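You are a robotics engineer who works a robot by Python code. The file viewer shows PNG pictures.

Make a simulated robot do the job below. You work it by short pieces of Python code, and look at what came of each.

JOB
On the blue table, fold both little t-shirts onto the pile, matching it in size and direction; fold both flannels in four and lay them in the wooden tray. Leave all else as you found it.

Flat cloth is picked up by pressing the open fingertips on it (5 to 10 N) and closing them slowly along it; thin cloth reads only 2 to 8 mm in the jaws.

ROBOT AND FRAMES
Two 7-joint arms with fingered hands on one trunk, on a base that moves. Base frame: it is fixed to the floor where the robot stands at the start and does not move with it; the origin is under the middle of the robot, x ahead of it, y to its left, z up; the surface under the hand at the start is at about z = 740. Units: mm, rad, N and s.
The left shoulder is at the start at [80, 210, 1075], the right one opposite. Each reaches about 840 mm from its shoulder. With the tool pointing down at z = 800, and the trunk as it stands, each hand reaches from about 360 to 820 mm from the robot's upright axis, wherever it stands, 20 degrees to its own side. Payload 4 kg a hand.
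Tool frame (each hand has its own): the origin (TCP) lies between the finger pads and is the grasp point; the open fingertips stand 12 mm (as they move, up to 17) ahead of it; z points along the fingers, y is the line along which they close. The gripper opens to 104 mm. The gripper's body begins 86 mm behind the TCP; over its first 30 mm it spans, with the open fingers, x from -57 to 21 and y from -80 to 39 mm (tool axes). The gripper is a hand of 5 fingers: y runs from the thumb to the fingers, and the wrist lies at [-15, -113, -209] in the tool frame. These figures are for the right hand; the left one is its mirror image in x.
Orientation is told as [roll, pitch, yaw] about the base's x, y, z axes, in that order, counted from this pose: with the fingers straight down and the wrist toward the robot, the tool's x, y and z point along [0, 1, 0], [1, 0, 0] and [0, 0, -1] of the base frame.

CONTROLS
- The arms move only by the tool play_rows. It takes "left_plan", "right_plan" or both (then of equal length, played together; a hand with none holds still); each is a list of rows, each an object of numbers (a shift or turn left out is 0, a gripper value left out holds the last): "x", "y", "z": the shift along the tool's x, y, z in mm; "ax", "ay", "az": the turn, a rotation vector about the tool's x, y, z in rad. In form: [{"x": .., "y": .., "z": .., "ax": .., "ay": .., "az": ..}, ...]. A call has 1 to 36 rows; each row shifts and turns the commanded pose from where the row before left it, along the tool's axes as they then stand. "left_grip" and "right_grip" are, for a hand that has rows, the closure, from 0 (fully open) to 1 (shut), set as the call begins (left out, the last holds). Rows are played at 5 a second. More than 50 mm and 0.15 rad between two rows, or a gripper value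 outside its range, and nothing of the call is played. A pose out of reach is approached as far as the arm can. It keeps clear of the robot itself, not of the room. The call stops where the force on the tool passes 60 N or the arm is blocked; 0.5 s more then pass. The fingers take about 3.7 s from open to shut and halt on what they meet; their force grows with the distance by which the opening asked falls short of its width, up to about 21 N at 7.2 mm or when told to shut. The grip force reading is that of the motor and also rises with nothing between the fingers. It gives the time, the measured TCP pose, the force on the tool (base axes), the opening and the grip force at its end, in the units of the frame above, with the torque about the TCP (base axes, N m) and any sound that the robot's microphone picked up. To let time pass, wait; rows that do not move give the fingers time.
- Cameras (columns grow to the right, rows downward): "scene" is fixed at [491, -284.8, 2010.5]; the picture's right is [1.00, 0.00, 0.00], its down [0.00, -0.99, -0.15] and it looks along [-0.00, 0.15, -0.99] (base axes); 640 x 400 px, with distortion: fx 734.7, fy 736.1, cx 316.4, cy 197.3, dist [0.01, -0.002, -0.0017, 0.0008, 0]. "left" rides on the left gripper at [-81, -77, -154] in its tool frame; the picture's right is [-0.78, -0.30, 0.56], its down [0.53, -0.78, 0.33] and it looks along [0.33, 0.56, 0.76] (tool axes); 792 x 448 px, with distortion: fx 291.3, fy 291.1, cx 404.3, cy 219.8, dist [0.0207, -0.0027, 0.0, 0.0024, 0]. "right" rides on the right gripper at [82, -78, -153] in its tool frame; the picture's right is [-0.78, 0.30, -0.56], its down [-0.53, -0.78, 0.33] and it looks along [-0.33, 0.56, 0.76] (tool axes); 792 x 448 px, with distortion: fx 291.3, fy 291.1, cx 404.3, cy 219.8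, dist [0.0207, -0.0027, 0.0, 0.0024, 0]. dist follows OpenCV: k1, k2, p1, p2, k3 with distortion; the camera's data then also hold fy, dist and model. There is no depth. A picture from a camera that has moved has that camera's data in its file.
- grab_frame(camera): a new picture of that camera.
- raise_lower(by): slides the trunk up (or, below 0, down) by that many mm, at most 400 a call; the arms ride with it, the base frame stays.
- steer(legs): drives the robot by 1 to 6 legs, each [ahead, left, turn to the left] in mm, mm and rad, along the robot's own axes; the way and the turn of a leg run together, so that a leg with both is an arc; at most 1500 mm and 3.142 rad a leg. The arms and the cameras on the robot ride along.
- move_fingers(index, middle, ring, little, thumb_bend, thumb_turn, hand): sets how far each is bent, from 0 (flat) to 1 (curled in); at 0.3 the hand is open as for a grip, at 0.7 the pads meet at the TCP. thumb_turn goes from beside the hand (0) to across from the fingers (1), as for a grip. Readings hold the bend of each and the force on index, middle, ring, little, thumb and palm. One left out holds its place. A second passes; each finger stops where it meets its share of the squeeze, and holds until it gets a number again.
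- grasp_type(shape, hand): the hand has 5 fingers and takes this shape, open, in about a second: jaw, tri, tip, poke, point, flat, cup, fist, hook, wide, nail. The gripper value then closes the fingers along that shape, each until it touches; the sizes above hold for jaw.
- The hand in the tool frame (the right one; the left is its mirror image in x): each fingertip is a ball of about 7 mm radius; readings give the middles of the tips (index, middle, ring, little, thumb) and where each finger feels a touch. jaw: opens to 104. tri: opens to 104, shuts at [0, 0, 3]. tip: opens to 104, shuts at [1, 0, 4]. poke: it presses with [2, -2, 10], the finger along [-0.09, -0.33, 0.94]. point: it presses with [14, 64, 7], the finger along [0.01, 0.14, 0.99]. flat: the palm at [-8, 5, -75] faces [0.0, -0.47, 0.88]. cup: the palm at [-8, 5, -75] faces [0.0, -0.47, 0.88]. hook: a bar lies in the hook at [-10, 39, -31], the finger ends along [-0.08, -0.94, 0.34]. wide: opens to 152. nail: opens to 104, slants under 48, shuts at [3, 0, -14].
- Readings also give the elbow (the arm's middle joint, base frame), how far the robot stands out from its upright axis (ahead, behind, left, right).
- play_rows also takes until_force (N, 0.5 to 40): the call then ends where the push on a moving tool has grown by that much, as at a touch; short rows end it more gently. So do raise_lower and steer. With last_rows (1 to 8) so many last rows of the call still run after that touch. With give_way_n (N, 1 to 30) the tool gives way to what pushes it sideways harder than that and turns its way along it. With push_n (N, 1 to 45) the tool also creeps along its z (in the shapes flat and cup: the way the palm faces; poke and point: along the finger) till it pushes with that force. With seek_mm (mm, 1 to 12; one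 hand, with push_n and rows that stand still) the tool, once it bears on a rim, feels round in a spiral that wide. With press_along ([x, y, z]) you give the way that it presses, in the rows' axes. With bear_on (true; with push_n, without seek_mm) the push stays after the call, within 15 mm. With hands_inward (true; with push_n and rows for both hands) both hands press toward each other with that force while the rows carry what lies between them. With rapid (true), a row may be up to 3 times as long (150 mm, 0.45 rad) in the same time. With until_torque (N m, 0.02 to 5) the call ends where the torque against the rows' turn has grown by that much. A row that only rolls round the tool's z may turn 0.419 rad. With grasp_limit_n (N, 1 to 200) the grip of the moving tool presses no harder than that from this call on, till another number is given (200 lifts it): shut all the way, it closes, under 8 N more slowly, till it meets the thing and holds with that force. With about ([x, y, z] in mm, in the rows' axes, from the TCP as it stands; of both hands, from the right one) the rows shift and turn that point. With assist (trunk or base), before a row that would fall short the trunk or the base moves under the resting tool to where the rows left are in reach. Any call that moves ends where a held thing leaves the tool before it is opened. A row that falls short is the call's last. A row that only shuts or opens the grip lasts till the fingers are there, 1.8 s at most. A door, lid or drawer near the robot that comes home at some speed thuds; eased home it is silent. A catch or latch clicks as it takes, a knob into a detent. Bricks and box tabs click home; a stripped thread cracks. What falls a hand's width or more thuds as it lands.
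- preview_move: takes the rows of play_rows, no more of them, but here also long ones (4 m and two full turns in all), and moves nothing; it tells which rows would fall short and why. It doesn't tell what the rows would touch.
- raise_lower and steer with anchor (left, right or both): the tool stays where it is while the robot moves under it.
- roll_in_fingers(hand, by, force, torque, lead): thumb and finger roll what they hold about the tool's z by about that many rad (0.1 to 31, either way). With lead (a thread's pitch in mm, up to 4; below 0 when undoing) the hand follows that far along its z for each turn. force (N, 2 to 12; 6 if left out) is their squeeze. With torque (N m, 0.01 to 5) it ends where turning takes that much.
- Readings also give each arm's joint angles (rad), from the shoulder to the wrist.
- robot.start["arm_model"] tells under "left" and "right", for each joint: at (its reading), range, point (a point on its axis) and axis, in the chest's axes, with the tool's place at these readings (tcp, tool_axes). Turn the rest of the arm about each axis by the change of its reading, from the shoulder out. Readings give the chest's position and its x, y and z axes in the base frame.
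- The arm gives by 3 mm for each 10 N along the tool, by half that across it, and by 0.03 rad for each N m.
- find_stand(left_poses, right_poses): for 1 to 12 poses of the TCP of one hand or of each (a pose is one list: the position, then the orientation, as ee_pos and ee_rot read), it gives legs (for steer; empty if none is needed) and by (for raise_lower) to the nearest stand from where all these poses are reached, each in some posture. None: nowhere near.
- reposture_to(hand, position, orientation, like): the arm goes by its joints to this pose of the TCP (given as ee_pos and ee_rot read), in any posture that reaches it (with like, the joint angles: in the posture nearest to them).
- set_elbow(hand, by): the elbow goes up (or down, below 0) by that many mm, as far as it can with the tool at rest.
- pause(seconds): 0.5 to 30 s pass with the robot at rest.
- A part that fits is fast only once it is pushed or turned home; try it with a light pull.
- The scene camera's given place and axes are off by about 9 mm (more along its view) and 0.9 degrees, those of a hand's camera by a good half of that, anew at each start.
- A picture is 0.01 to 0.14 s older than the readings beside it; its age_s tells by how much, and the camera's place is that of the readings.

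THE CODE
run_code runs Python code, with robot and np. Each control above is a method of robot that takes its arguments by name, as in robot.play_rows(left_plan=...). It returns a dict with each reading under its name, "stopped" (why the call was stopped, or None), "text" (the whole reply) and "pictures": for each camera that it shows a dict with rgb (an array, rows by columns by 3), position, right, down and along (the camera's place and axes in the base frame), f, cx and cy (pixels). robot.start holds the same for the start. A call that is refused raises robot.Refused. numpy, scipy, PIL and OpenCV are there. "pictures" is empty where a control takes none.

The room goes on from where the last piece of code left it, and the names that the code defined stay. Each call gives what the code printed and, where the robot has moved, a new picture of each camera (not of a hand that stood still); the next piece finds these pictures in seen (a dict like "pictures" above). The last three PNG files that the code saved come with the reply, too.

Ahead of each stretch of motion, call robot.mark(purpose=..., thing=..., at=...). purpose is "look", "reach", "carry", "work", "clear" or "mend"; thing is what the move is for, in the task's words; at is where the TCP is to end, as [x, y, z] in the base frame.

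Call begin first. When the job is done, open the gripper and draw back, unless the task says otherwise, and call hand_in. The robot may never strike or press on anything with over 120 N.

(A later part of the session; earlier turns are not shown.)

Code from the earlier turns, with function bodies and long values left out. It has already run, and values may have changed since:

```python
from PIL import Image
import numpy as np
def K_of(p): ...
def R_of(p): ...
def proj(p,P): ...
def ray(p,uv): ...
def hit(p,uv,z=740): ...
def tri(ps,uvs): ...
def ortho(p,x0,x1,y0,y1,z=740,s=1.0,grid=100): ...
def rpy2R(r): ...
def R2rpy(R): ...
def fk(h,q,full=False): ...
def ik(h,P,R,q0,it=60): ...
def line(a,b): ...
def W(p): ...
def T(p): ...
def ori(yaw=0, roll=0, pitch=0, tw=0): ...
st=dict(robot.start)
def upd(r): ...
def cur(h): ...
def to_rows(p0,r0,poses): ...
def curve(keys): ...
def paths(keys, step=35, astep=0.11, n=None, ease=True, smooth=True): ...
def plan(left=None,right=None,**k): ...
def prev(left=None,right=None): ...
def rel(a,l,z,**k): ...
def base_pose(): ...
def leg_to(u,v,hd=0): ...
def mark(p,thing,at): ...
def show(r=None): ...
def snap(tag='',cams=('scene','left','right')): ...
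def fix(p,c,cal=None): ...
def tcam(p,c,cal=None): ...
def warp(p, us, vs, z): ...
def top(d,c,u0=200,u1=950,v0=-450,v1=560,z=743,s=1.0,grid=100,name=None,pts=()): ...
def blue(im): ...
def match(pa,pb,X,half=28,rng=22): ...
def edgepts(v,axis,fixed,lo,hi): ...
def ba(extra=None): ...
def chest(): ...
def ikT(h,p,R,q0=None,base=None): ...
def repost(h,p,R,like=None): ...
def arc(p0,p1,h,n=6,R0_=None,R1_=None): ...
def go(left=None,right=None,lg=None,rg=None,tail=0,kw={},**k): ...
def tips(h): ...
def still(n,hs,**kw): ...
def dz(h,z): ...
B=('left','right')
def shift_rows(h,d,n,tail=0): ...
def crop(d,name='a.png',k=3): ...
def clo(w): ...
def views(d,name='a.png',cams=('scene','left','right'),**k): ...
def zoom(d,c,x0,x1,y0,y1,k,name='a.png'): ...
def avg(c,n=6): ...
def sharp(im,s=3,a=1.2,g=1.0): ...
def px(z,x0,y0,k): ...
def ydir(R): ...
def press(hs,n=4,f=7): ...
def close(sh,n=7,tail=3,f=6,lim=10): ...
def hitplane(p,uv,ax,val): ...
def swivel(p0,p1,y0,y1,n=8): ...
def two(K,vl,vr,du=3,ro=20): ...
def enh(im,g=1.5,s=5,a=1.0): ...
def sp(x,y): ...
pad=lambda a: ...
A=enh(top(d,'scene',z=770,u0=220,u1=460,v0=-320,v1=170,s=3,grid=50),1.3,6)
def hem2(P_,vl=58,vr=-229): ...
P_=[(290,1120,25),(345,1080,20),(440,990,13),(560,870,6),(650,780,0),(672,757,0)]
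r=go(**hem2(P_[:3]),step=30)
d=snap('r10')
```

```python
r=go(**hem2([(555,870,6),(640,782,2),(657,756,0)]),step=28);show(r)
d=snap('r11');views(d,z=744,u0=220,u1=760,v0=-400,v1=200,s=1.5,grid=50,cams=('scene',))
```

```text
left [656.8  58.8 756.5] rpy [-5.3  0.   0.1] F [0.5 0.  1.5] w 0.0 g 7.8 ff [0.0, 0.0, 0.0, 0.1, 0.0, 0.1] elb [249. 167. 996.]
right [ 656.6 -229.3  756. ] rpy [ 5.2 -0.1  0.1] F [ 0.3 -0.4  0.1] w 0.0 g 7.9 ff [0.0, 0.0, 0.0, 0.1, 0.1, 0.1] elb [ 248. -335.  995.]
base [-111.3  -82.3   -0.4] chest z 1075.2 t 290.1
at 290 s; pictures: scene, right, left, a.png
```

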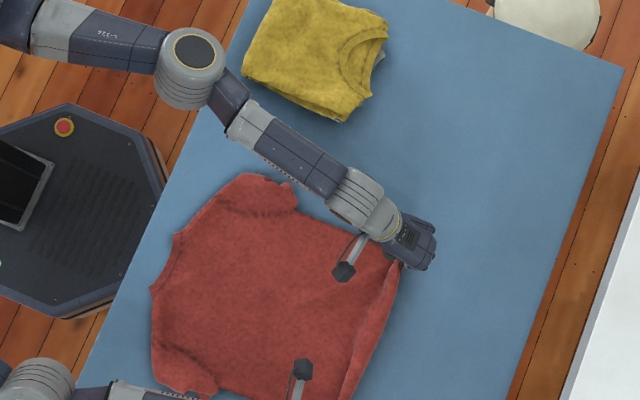

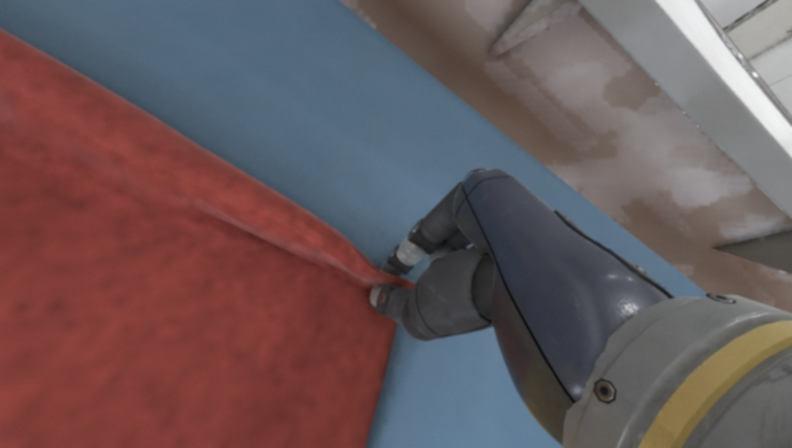

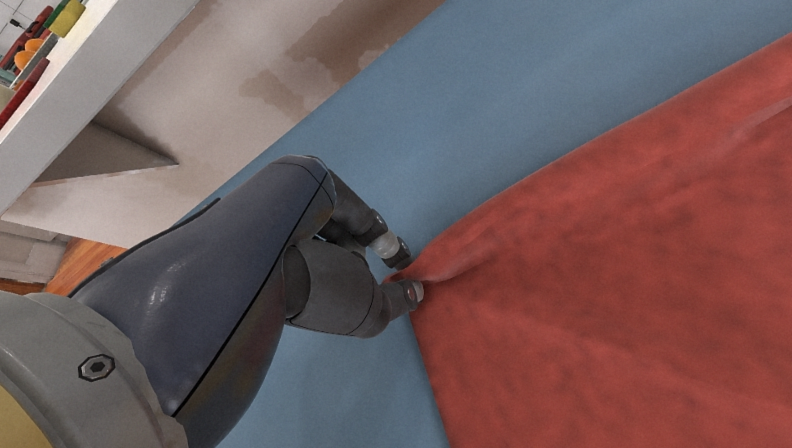

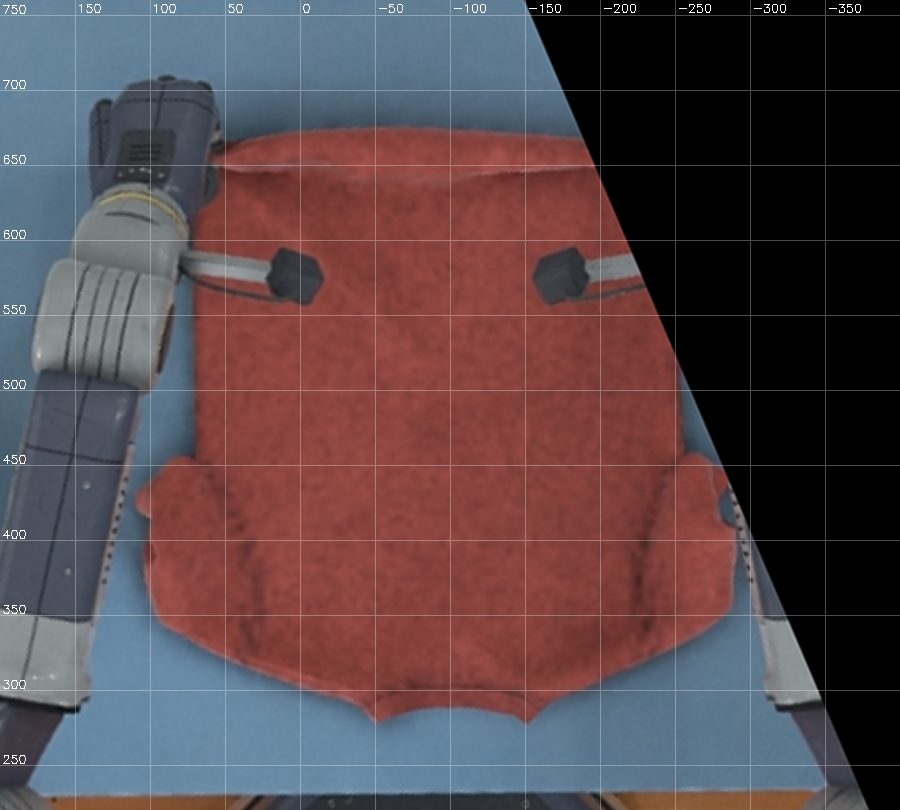

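```python
r=upd(robot.steer(legs=[leg_to(-10,-85)],anchor='both'));show(r)
mark('clear','red t-shirt',[680,-229,800])
r=go(left=dz('left',752),right=dz('right',753),n=2)
r=upd(robot.play_rows(left_plan=shift_rows('left',[24,0,0],10,1),right_plan=shift_rows('right',[24,0,0],10,1),left_grip=clo(58),right_grip=clo(58),push_n=3));show(r)
```

```text
left [654.2  58.  757. ] rpy [-5.2  0.4 -0. ] F [-0.5  0.1  1.6] w 0.0 g 7.8 ff [0.0, 0.0, 0.0, 0.1, 0.0, 0.0] elb [298. 272. 964.]
right [ 654.1 -229.3  756.8] rpy [ 5.   0.2 -0.2] F [-0.9 -0.2  1.5] w 0.0 g 8.5 ff [0.0, 0.0, 0.0, 0.1, 0.0, 0.0] elb [ 299. -445.  961.]
base [-19.5 -88.8   0.2] chest z 1075.3 t 292.6
left [677.3  58.3 752.2] rpy [-5.2  0.5  0.1] F [-1.5  0.8  3.1] w 39.2 g 1.0 ff [0.0, 0.1, 0.0, 0.1, 0.1, 0.1] elb [309. 254. 967.]
right [ 677.6 -228.9  752.5] rpy [ 5.   0.4 -0.1] F [-0.7 -1.2  3.2] w 62.2 g 0.2 ff [0.1, 0.1, 0.0, 0.0, 0.0, 0.0] elb [ 311. -426.  965.]
base [-19.8 -88.7   0.2] chest z 1075.2 t 296.0
at 296 s; pictures: scene, right, left
```

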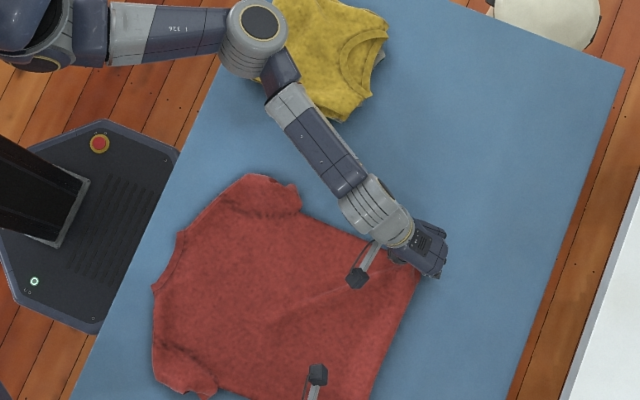

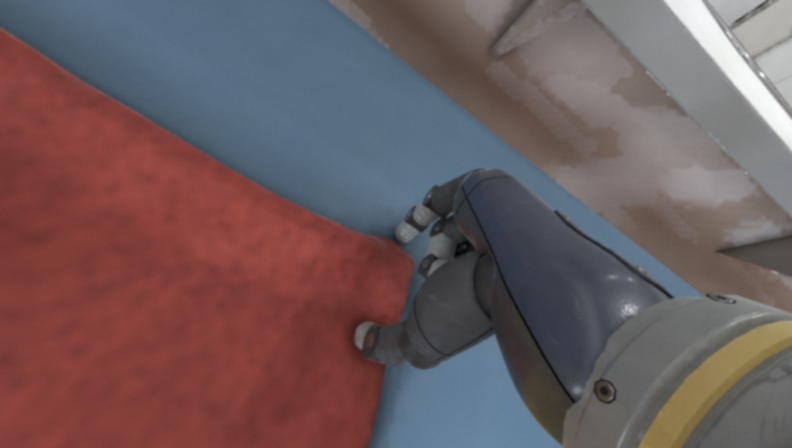

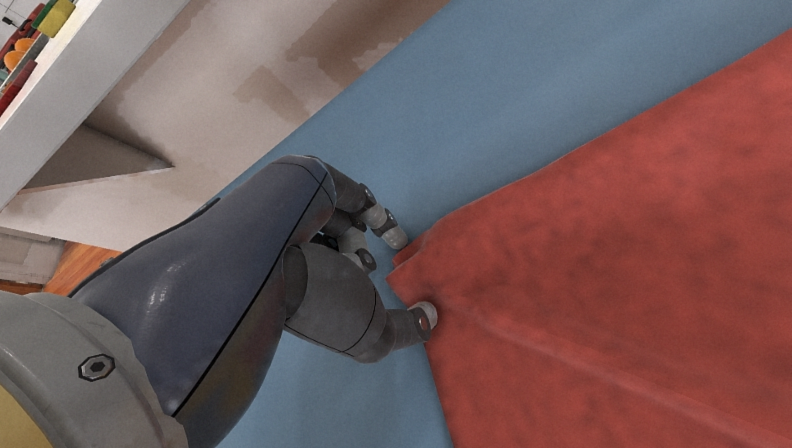

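```python
mark('reach','red t-shirt',[405,-266,790])
Rl=ori(-88);Rr_=ori(88)
r=go(left=[([672,60,790],ori(-8,-5)),([540,75,815],ori(-50)),([408,80,795],Rl)],right=[([672,-231,790],ori(8,5)),([540,-255,815],ori(50)),([408,-266,795],Rr_)],lg=clo(52),rg=clo(52),astep=.13);show(r)
d=snap('r12');views(d,z=747,u0=250,u1=740,v0=-330,v1=140,s=1.35,grid=50)
```

```text
left [410.1  80.2 792.6] rpy [  0.2   0.2 -88.1] F [1.  0.5 1.8] w 52.2 g 0.1 ff [0.0, 0.0, 0.0, 0.0, 0.1, 0.1] elb [179. 362. 936.]
right [ 409.4 -265.7  792.8] rpy [-0.4 -0.2 88. ] F [-1.   1.6  0.7] w 52.9 g 0.0 ff [0.0, 0.0, 0.0, 0.1, 0.1, 0.1] elb [ 171. -538.  931.]
base [-19.8 -88.7   0.2] chest z 1075.3 t 300.3
at 300 s; pictures: scene, right, left, a.png
```

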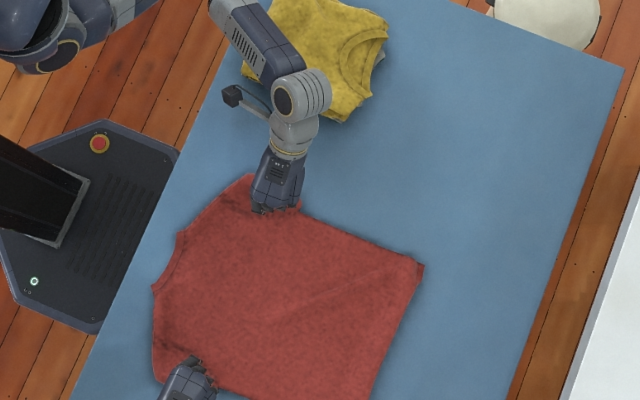

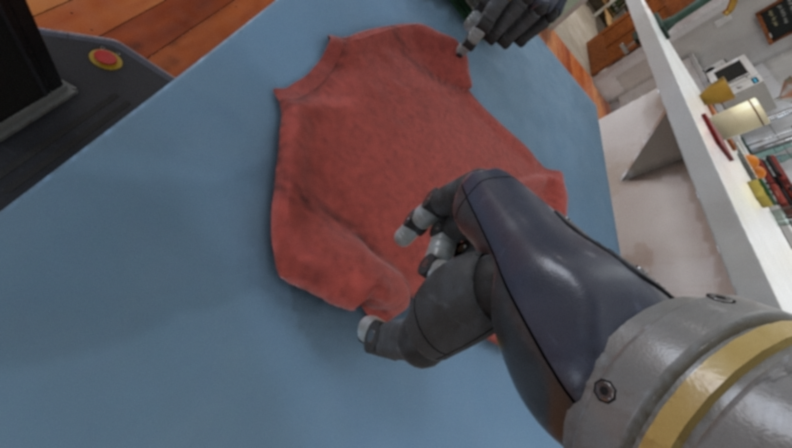

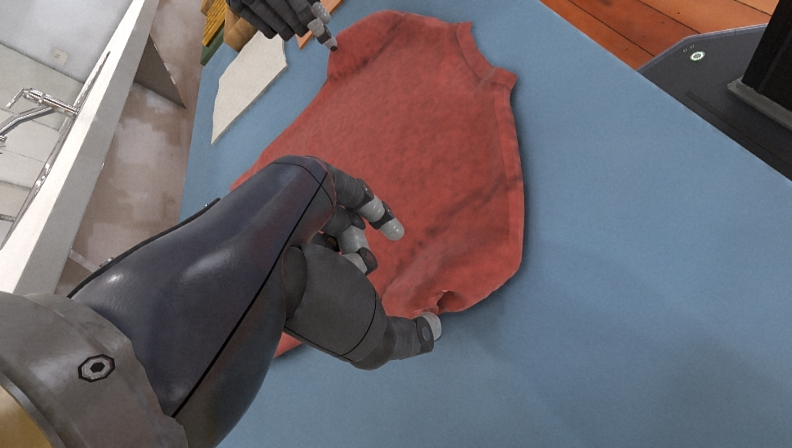

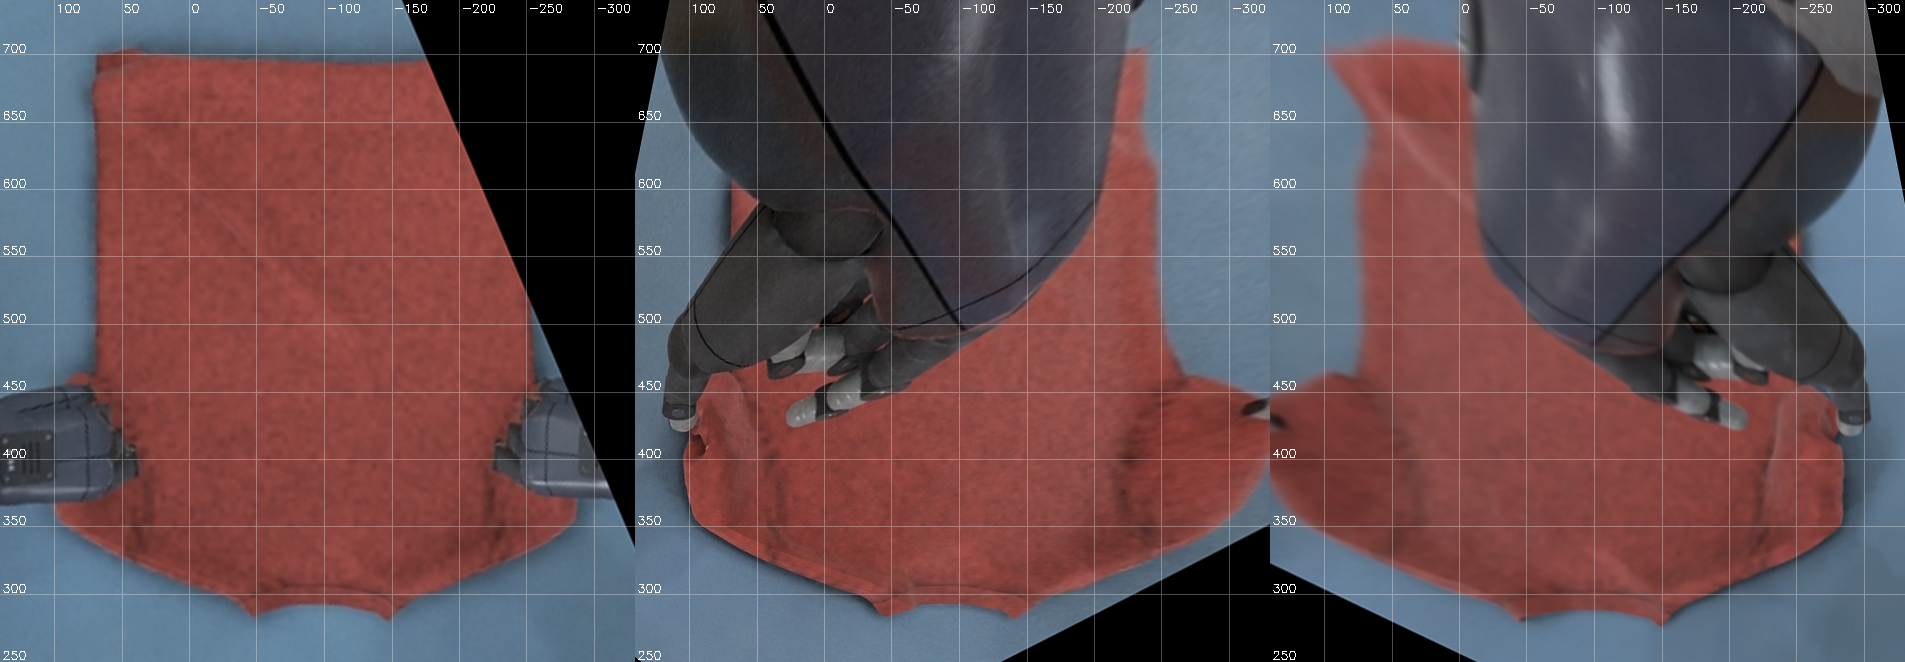

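```python
r=go(left=[([404,80,770],Rl),([404,79,754],Rl)],right=[([402,-260,770],Rr_),([402,-259,755],Rr_)],step=20)
r=press(B,n=4,f=5);show(r)
for h in B: print(tips(h)[[0,4]].round())
r=close({'left':22,'right':22},n=9,f=4,lim=8)
print(st['right_fingertips'],st['left_fingertips'])
d=snap('r13');crop(d)
```

```text
left [403.6  78.6 752.1] rpy [ -0.1  -0.2 -88.2] F [-1.4 -0.1  1.5] w 52.2 g 0.1 ff [0.0, 0.0, 0.0, 0.0, 0.0, 0.0] elb [164. 355. 914.]
right [ 402.2 -258.6  752.5] rpy [ 0.1  0.  88.1] F [-1.5  1.1  1.7] w 52.9 g 0.1 ff [0.1, 0.0, 0.1, 0.0, 0.1, 0.0] elb [ 160. -531.  913.]
base [-19.8 -88.7   0.2] chest z 1075.7 t 302.6
[[404.  45. 748.]
 [403. 113. 749.]]
[[ 403. -225.  749.]
 [ 401. -294.  749.]]
left tips [[403.7, 50.5, 747.8], [403.4, 67.6, 748.9]] w 0.0 g 7.7
right tips [[400.8, -228.9, 748.3], [402.3, -247.0, 749.3]] w 0.0 g 8.3
[[2.1, 8.3, 5.2], [-8.7, -3.9, -51.8], [-24.9, -7.4, -59.9], [-37.3, -7.9, -65.7], [0.0, -9.8, 4.2]] [[-1.5, 6.7, 4.7], [8.1, -3.9, -53.0], [25.4, -7.7, -61.2], [35.8, -7.8, -67.3], [-1.3, -10.4, 3.6]]
at 305 s; pictures: scene, right, left, a.png
```

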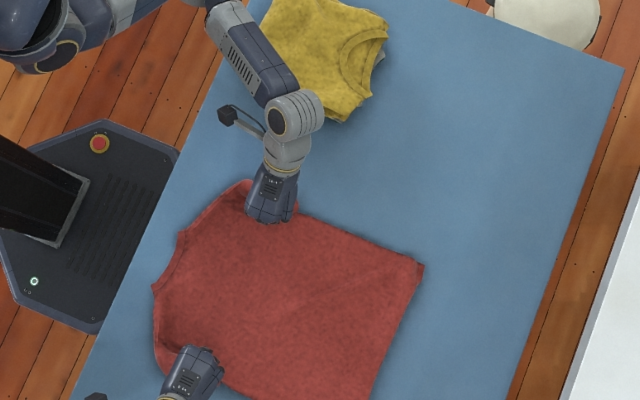

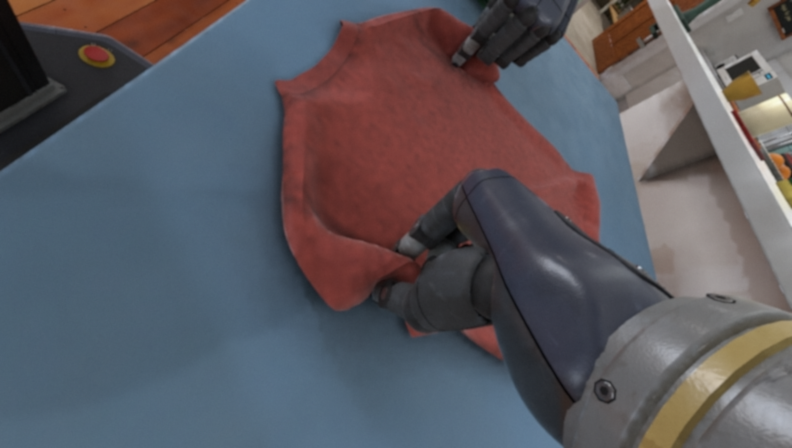

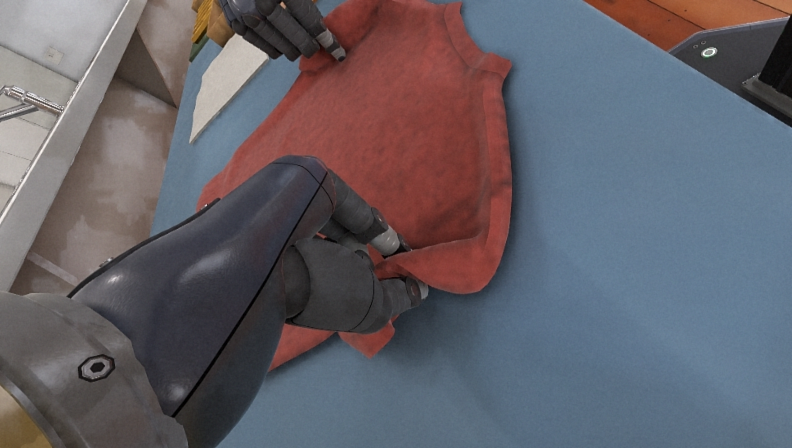

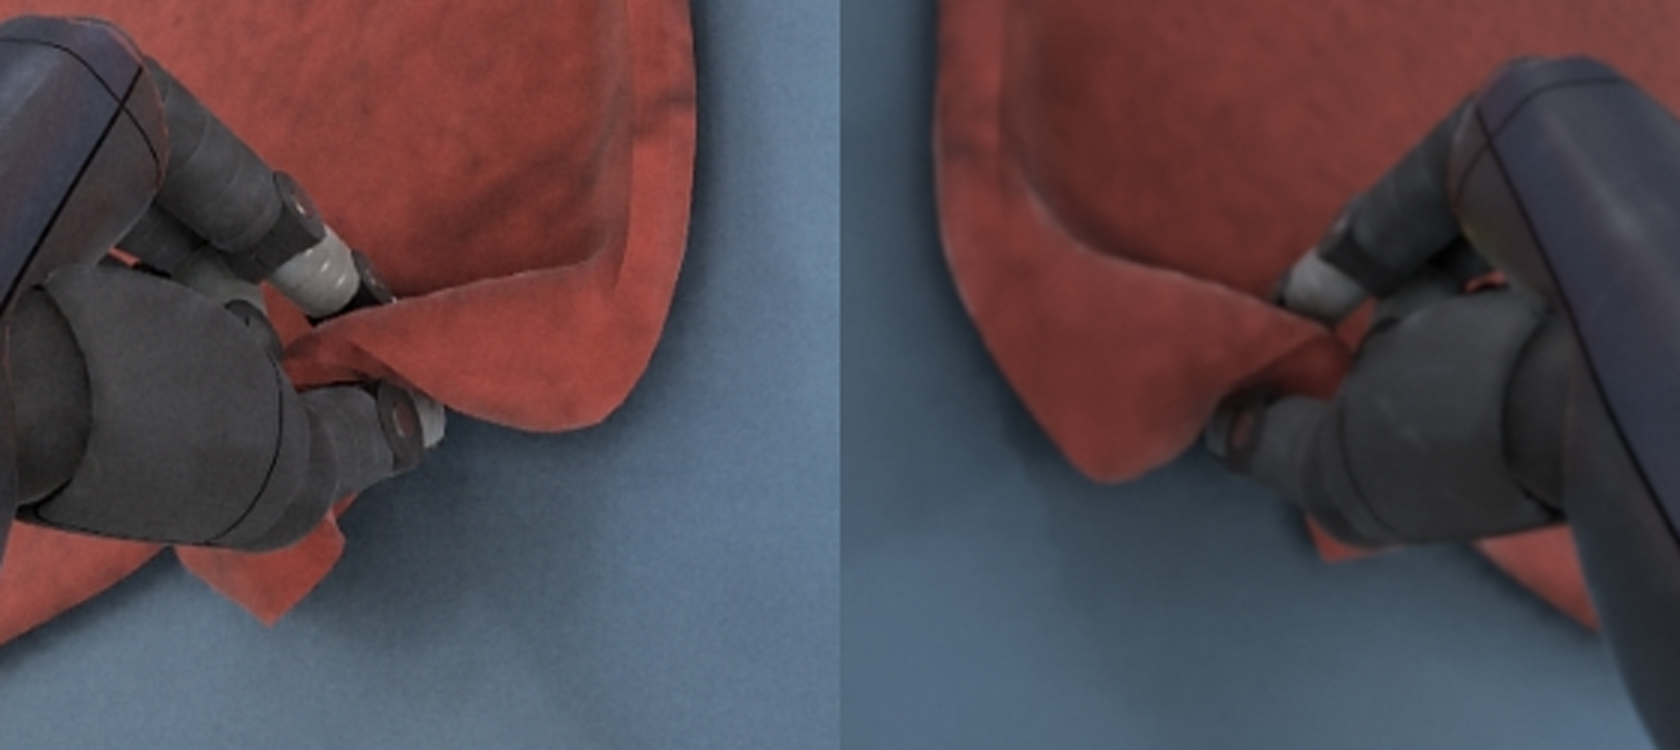

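```python
mark('work','red t-shirt',[400,-62,765])
r=go(left=[([403,46,775],Rl),([401,10,793],Rl),([399,-35,787],ori(-88,0,-5)),([398,-62,766],ori(-88,0,-8))],step=17);show(r)
d=snap('r14');views(d,z=747,u0=250,u1=740,v0=-330,v1=140,s=1.35,grid=50)
```

```text
left [397.9 -61.9 764.6] rpy [  0.1   8.  -87.9] F [1.2 1.3 1.1] w 0.0 g 7.7 ff [0.0, 0.0, 0.0, 0.0, 0.0, 0.1] elb [273. 287. 940.]
right [ 402.5 -237.3  753.5] rpy [ 0.1  0.  88. ] F [ 0.2 -1.1  3.5] w 0.0 g 7.7 ff [0.0, 0.0, 0.0, 0.0, 0.0, 0.1] elb [ 172. -524.  911.]
base [-19.8 -88.7   0.2] chest z 1075.9 t 308.1
at 308 s; pictures: scene, left, a.png
```

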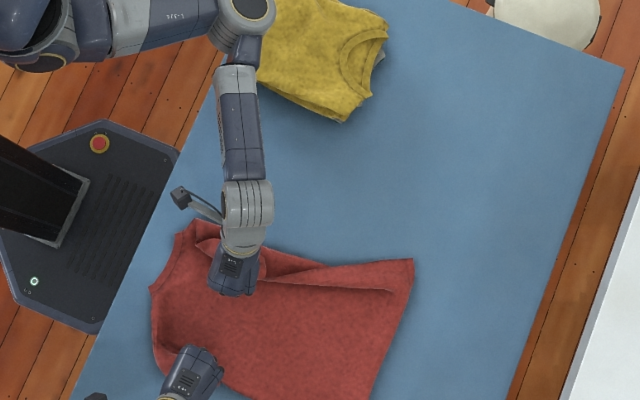

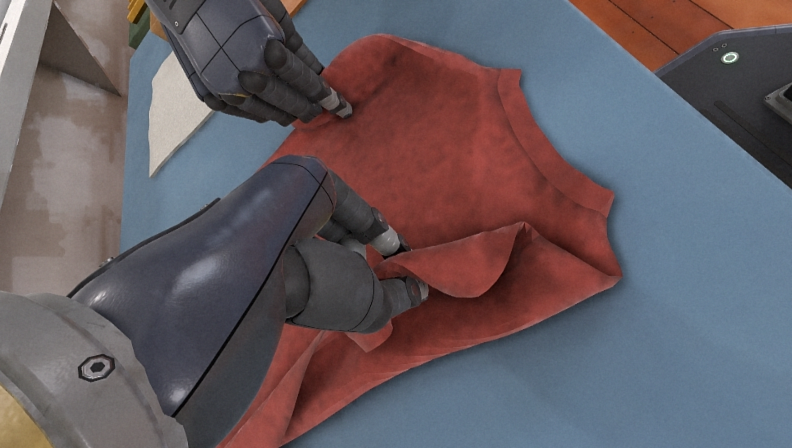

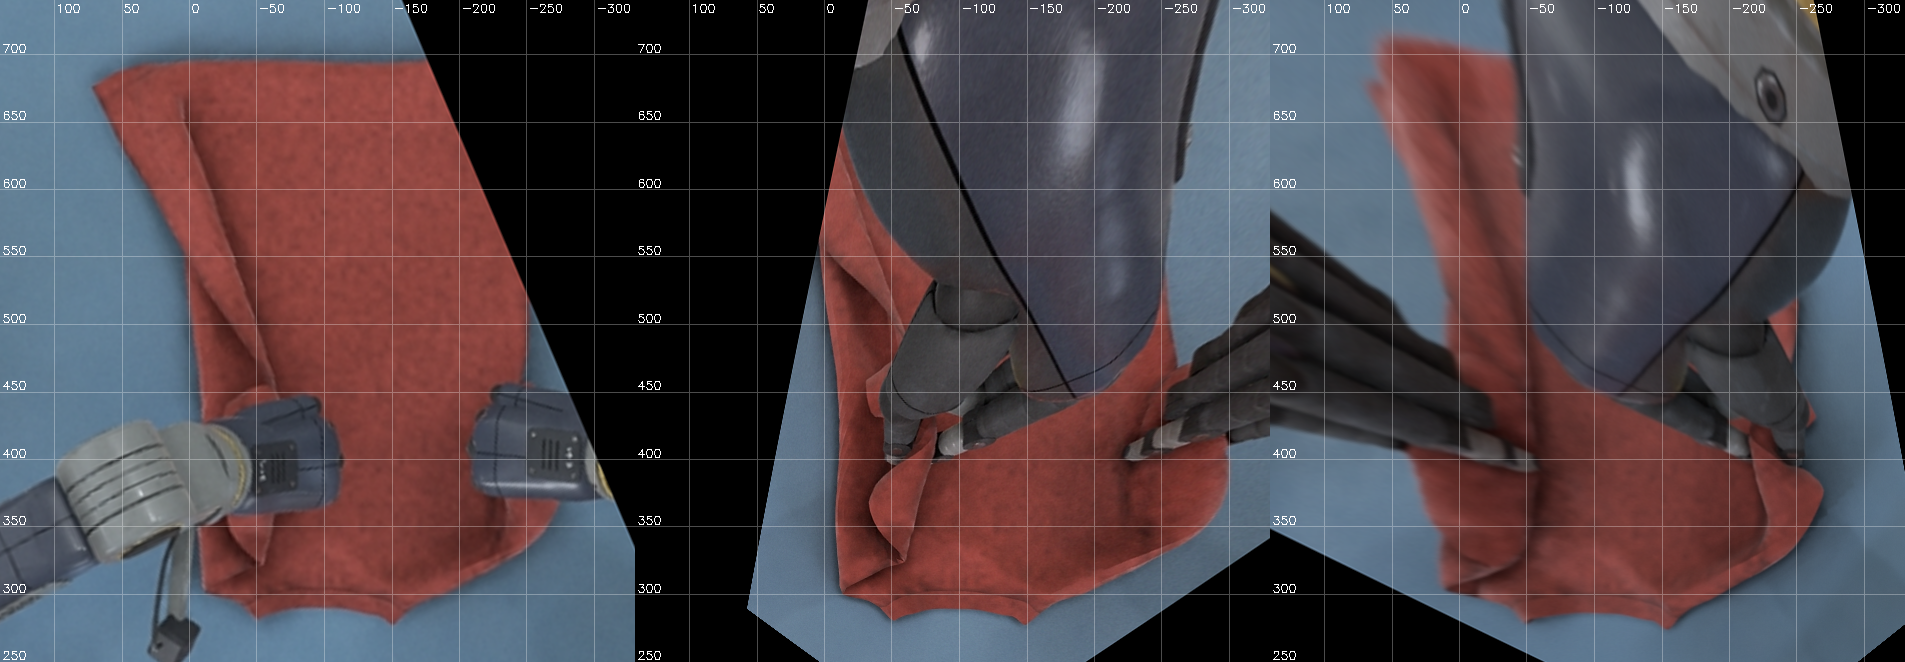

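```python
d=snap('r1')
print(cur('left'),cur('right'))
print(tips('left'),tips('right'))
```

```text
(array([397.939034  , -61.93621897, 764.6       ]), array([[ 0.99934162,  0.0361488 , -0.00309548],
       [ 0.03622701, -0.98955595,  0.13952283],
       [ 0.00198043, -0.13954311, -0.99021402]])) (array([ 402.45558862, -237.32287962,  753.5       ]), array([[-0.99938281,  0.03507137, -0.00199877],
       [ 0.0350713 ,  0.99938481,  0.00007014],
       [ 0.002     , -0.        , -0.999998  ]]))
[[394.75415162 -67.62388368 758.96111764]
 [405.7433717  -67.86814942 823.01989827]
 [422.84289292 -65.20989044 830.81412905]
 [435.23864303 -65.06504659 834.43136547]
 [396.2527986  -51.18964997 762.48390338]] [[ 400.63758348 -228.95397122  748.3042104 ]
 [ 411.75845522 -240.75125298  812.18128261]
 [ 427.51119659 -242.70492505  817.94967103]
 [ 439.38798743 -243.92220922  824.02585885]
 [ 402.10349438 -247.11655616  749.3000084 ]]
at 308 s; pictures: none, as the robot has not moved
```

```python
views(d,u0=220,u1=760,v0=-330,v1=150,s=1.2)
Image.fromarray(np.vstack([d['left']['rgb'],d['right']['rgb']])).save('b.png')
crop(d) if False else None
```

```text
(d, c, x0, x1, y0, y1, k, name='a.png')
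at 308 s; pictures: a.png, b.png
```

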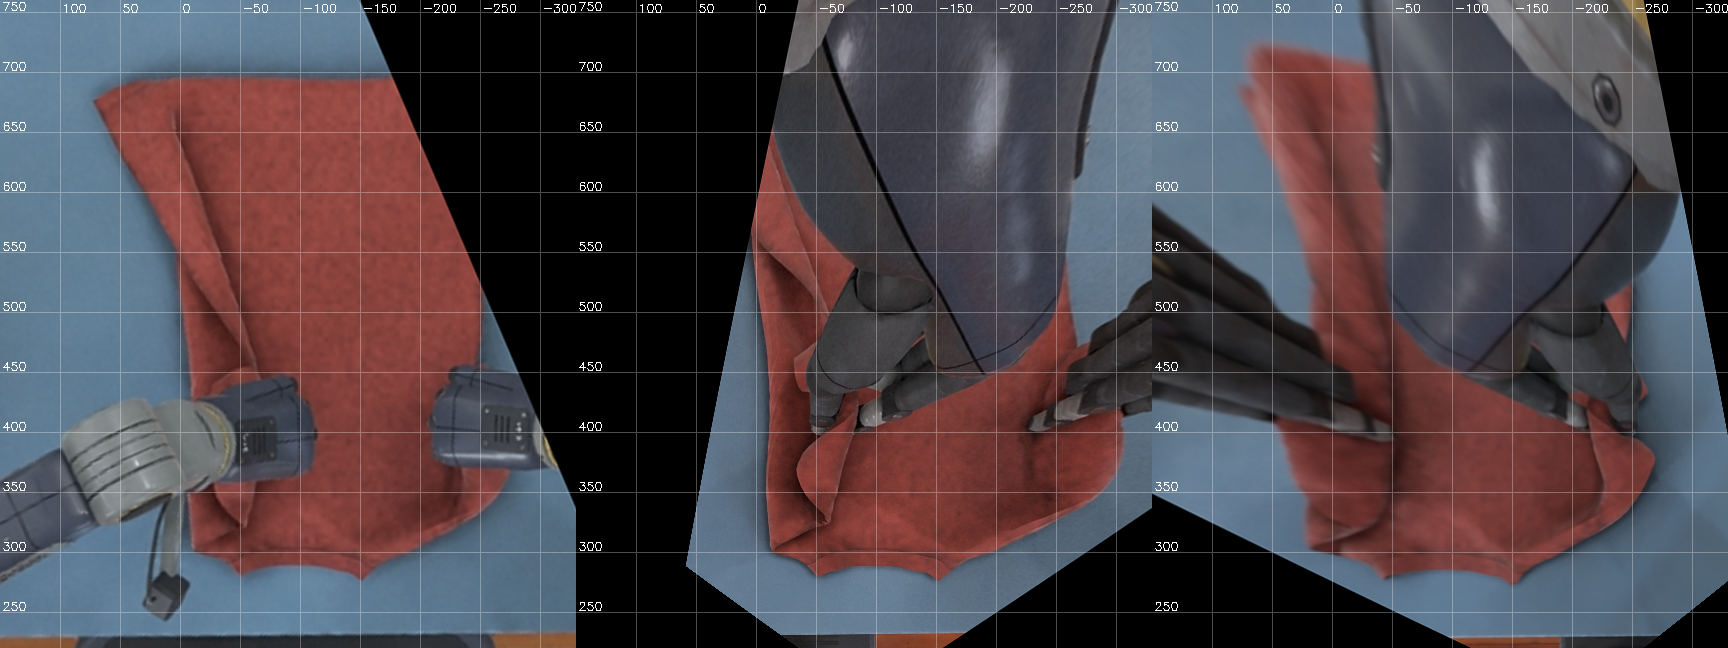

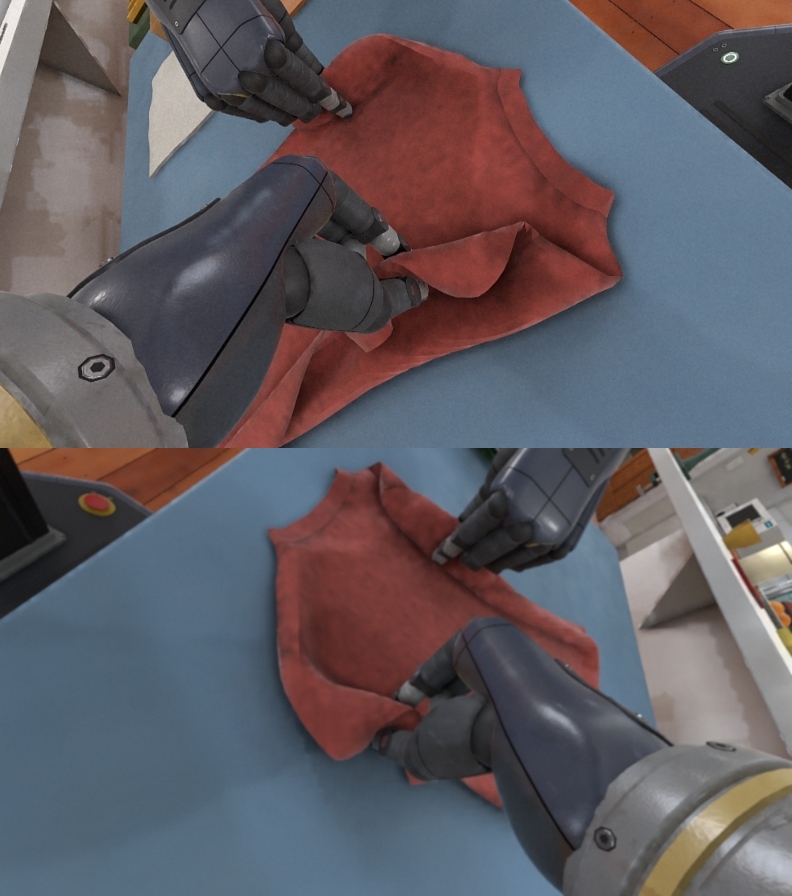

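```python
print({k:v for k,v in st.items() if 'out' in k or 'stand' in k})
mark('clear','red t-shirt',[520,20,850])
r=go(left=[([398,-64,762],ori(-88,0,-8))],lg=clo(28),tail=4,n=1) if False else None
p,R=cur('left')
r=upd(robot.play_rows(left_plan=shift_rows('left',[0,-2,-2],1,tail=4),left_grip=clo(28)))
show(r);print(tips('left')[[0,4]].round(1))
d=snap('r2');crop(d)
```

```text
{'stands out': [480.0, 270.0, 440.0, 510.0], "left joints allow a turn about the tool's z of": [2.618, -1.745], "right joints allow a turn about the tool's z of": [2.269, -2.443], 'left hand out of reach, approached as far as the arm can': "row 1 (row 1: the arm would meet the robot's body; short by 5.0 mm and 0.017 rad)"}
left [398.5 -63.9 762.5] rpy [  0.1   8.  -88. ] F [0.5 0.3 1.5] w 30.0 g 0.0 ff [0.0, 0.1, 0.0, 0.1, 0.0, 0.1] elb [274. 285. 939.]
right [ 402.5 -237.3  753.5] rpy [ 0.1  0.  88. ] F [ 0.2 -1.   3.8] w 0.0 g 7.9 ff [0.0, 0.1, 0.0, 0.0, 0.0, 0.1] elb [ 172. -524.  911.]
base [-19.8 -88.7   0.2] chest z 1075.9 t 309.5
[[399.1 -85.9 755.3]
 [397.7 -40.6 763.4]]
at 310 s; pictures: scene, left, a.png
```

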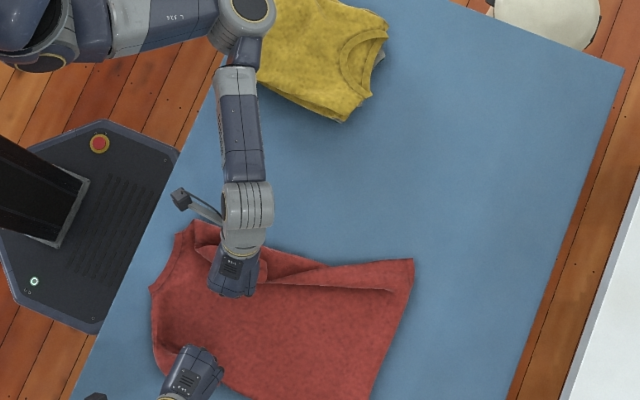

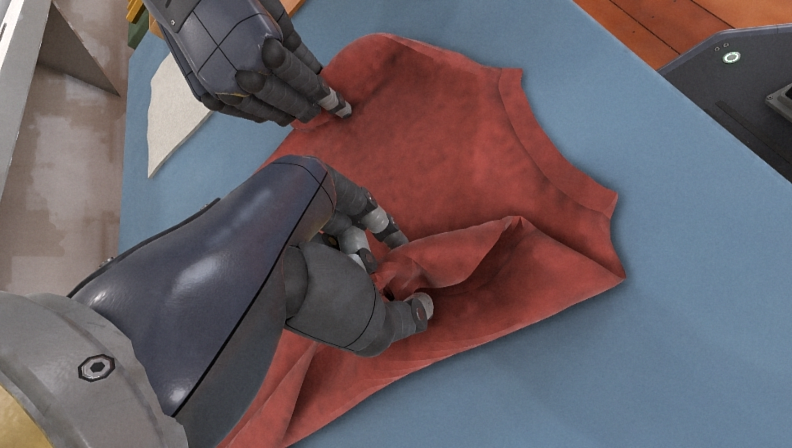

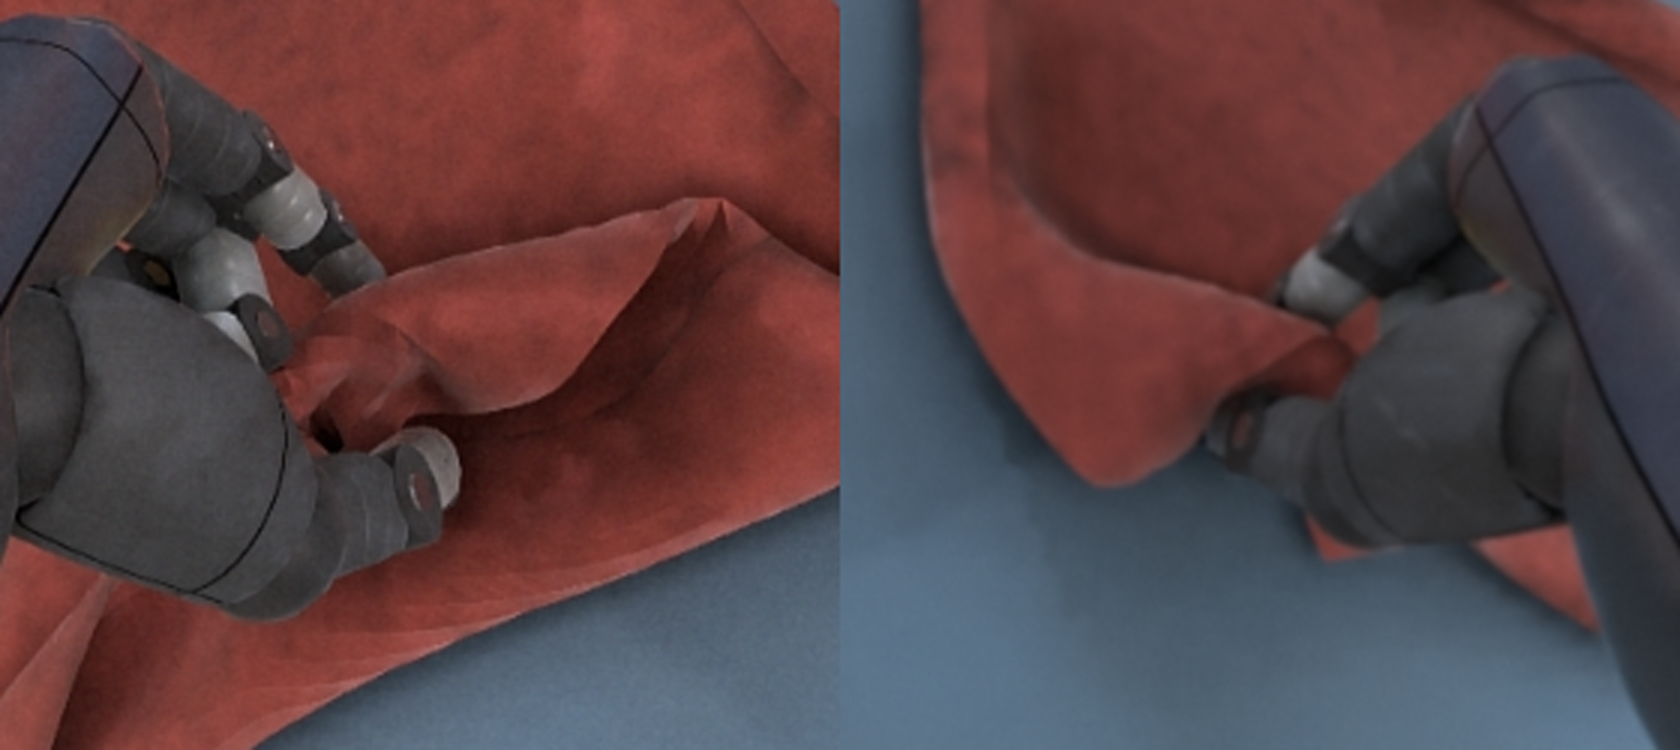

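```python
pL,RL=cur('left');pR,RR=cur('right')
mark('work','red t-shirt',[402,-140,765])
A=arc(pR,[400,-141,765],30,n=4,R0_=RR,R1_=ori(88,0,-8))
L=[([398,-63,800],RL),([440,-20,845],ori(-85,0,0)),([490,20,850],ori(-80,0,0)),([530,40,850],ori(-80,0,0)),([560,50,850],ori(-80,0,0)),([580,55,850],ori(-80,0,0))]
Rk=[(pR,RR),(pR+np.array([0,1,3]),RR)]+A
print(prev(L,Rk))
r=go(left=L,right=Rk,tail=1)
show(r);print(tips('right')[[0,4]].round(1))
d=snap('r3');views(d,u0=220,u1=760,v0=-330,v1=150,s=1.2)
```

```text
every row is in reach
left fingertips at the last pose, as now bent (base frame): [[553.0, -188.0, 846.0], [567.0, -165.0, 897.0], [583.0, -165.0, 906.0], [595.0, -167.0, 912.0], [562.0, -145.0, 847.0]]
right fingertips at the last pose, as now bent (base frame): [[319.0, -274.0, 758.0], [328.0, -280.0, 823.0], [343.0, -286.0, 829.0], [353.0, -292.0, 834.0], [313.0, -290.0, 761.0]]
left [579.5  55.  849.9] rpy [ -0.2   0.1 -80.1] F [-1.5  0.3  1.2] w 30.0 g 0.1 ff [0.1, 0.1, 0.0, 0.0, 0.0, 0.1] elb [303. 284. 994.]
right [ 400.8 -141.2  764.2] rpy [ 0.   8.3 88. ] F [-1.7 -2.2  1.4] w 0.0 g 8.1 ff [0.0, 0.0, 0.1, 0.0, 0.1, 0.0] elb [ 259. -479.  938.]
base [-19.8 -88.7   0.2] chest z 1075.5 t 312.4
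[[ 398.9 -133.7  757.9]
 [ 400.4 -151.5  761.5]]
at 312 s; pictures: scene, right, left, a.png
```

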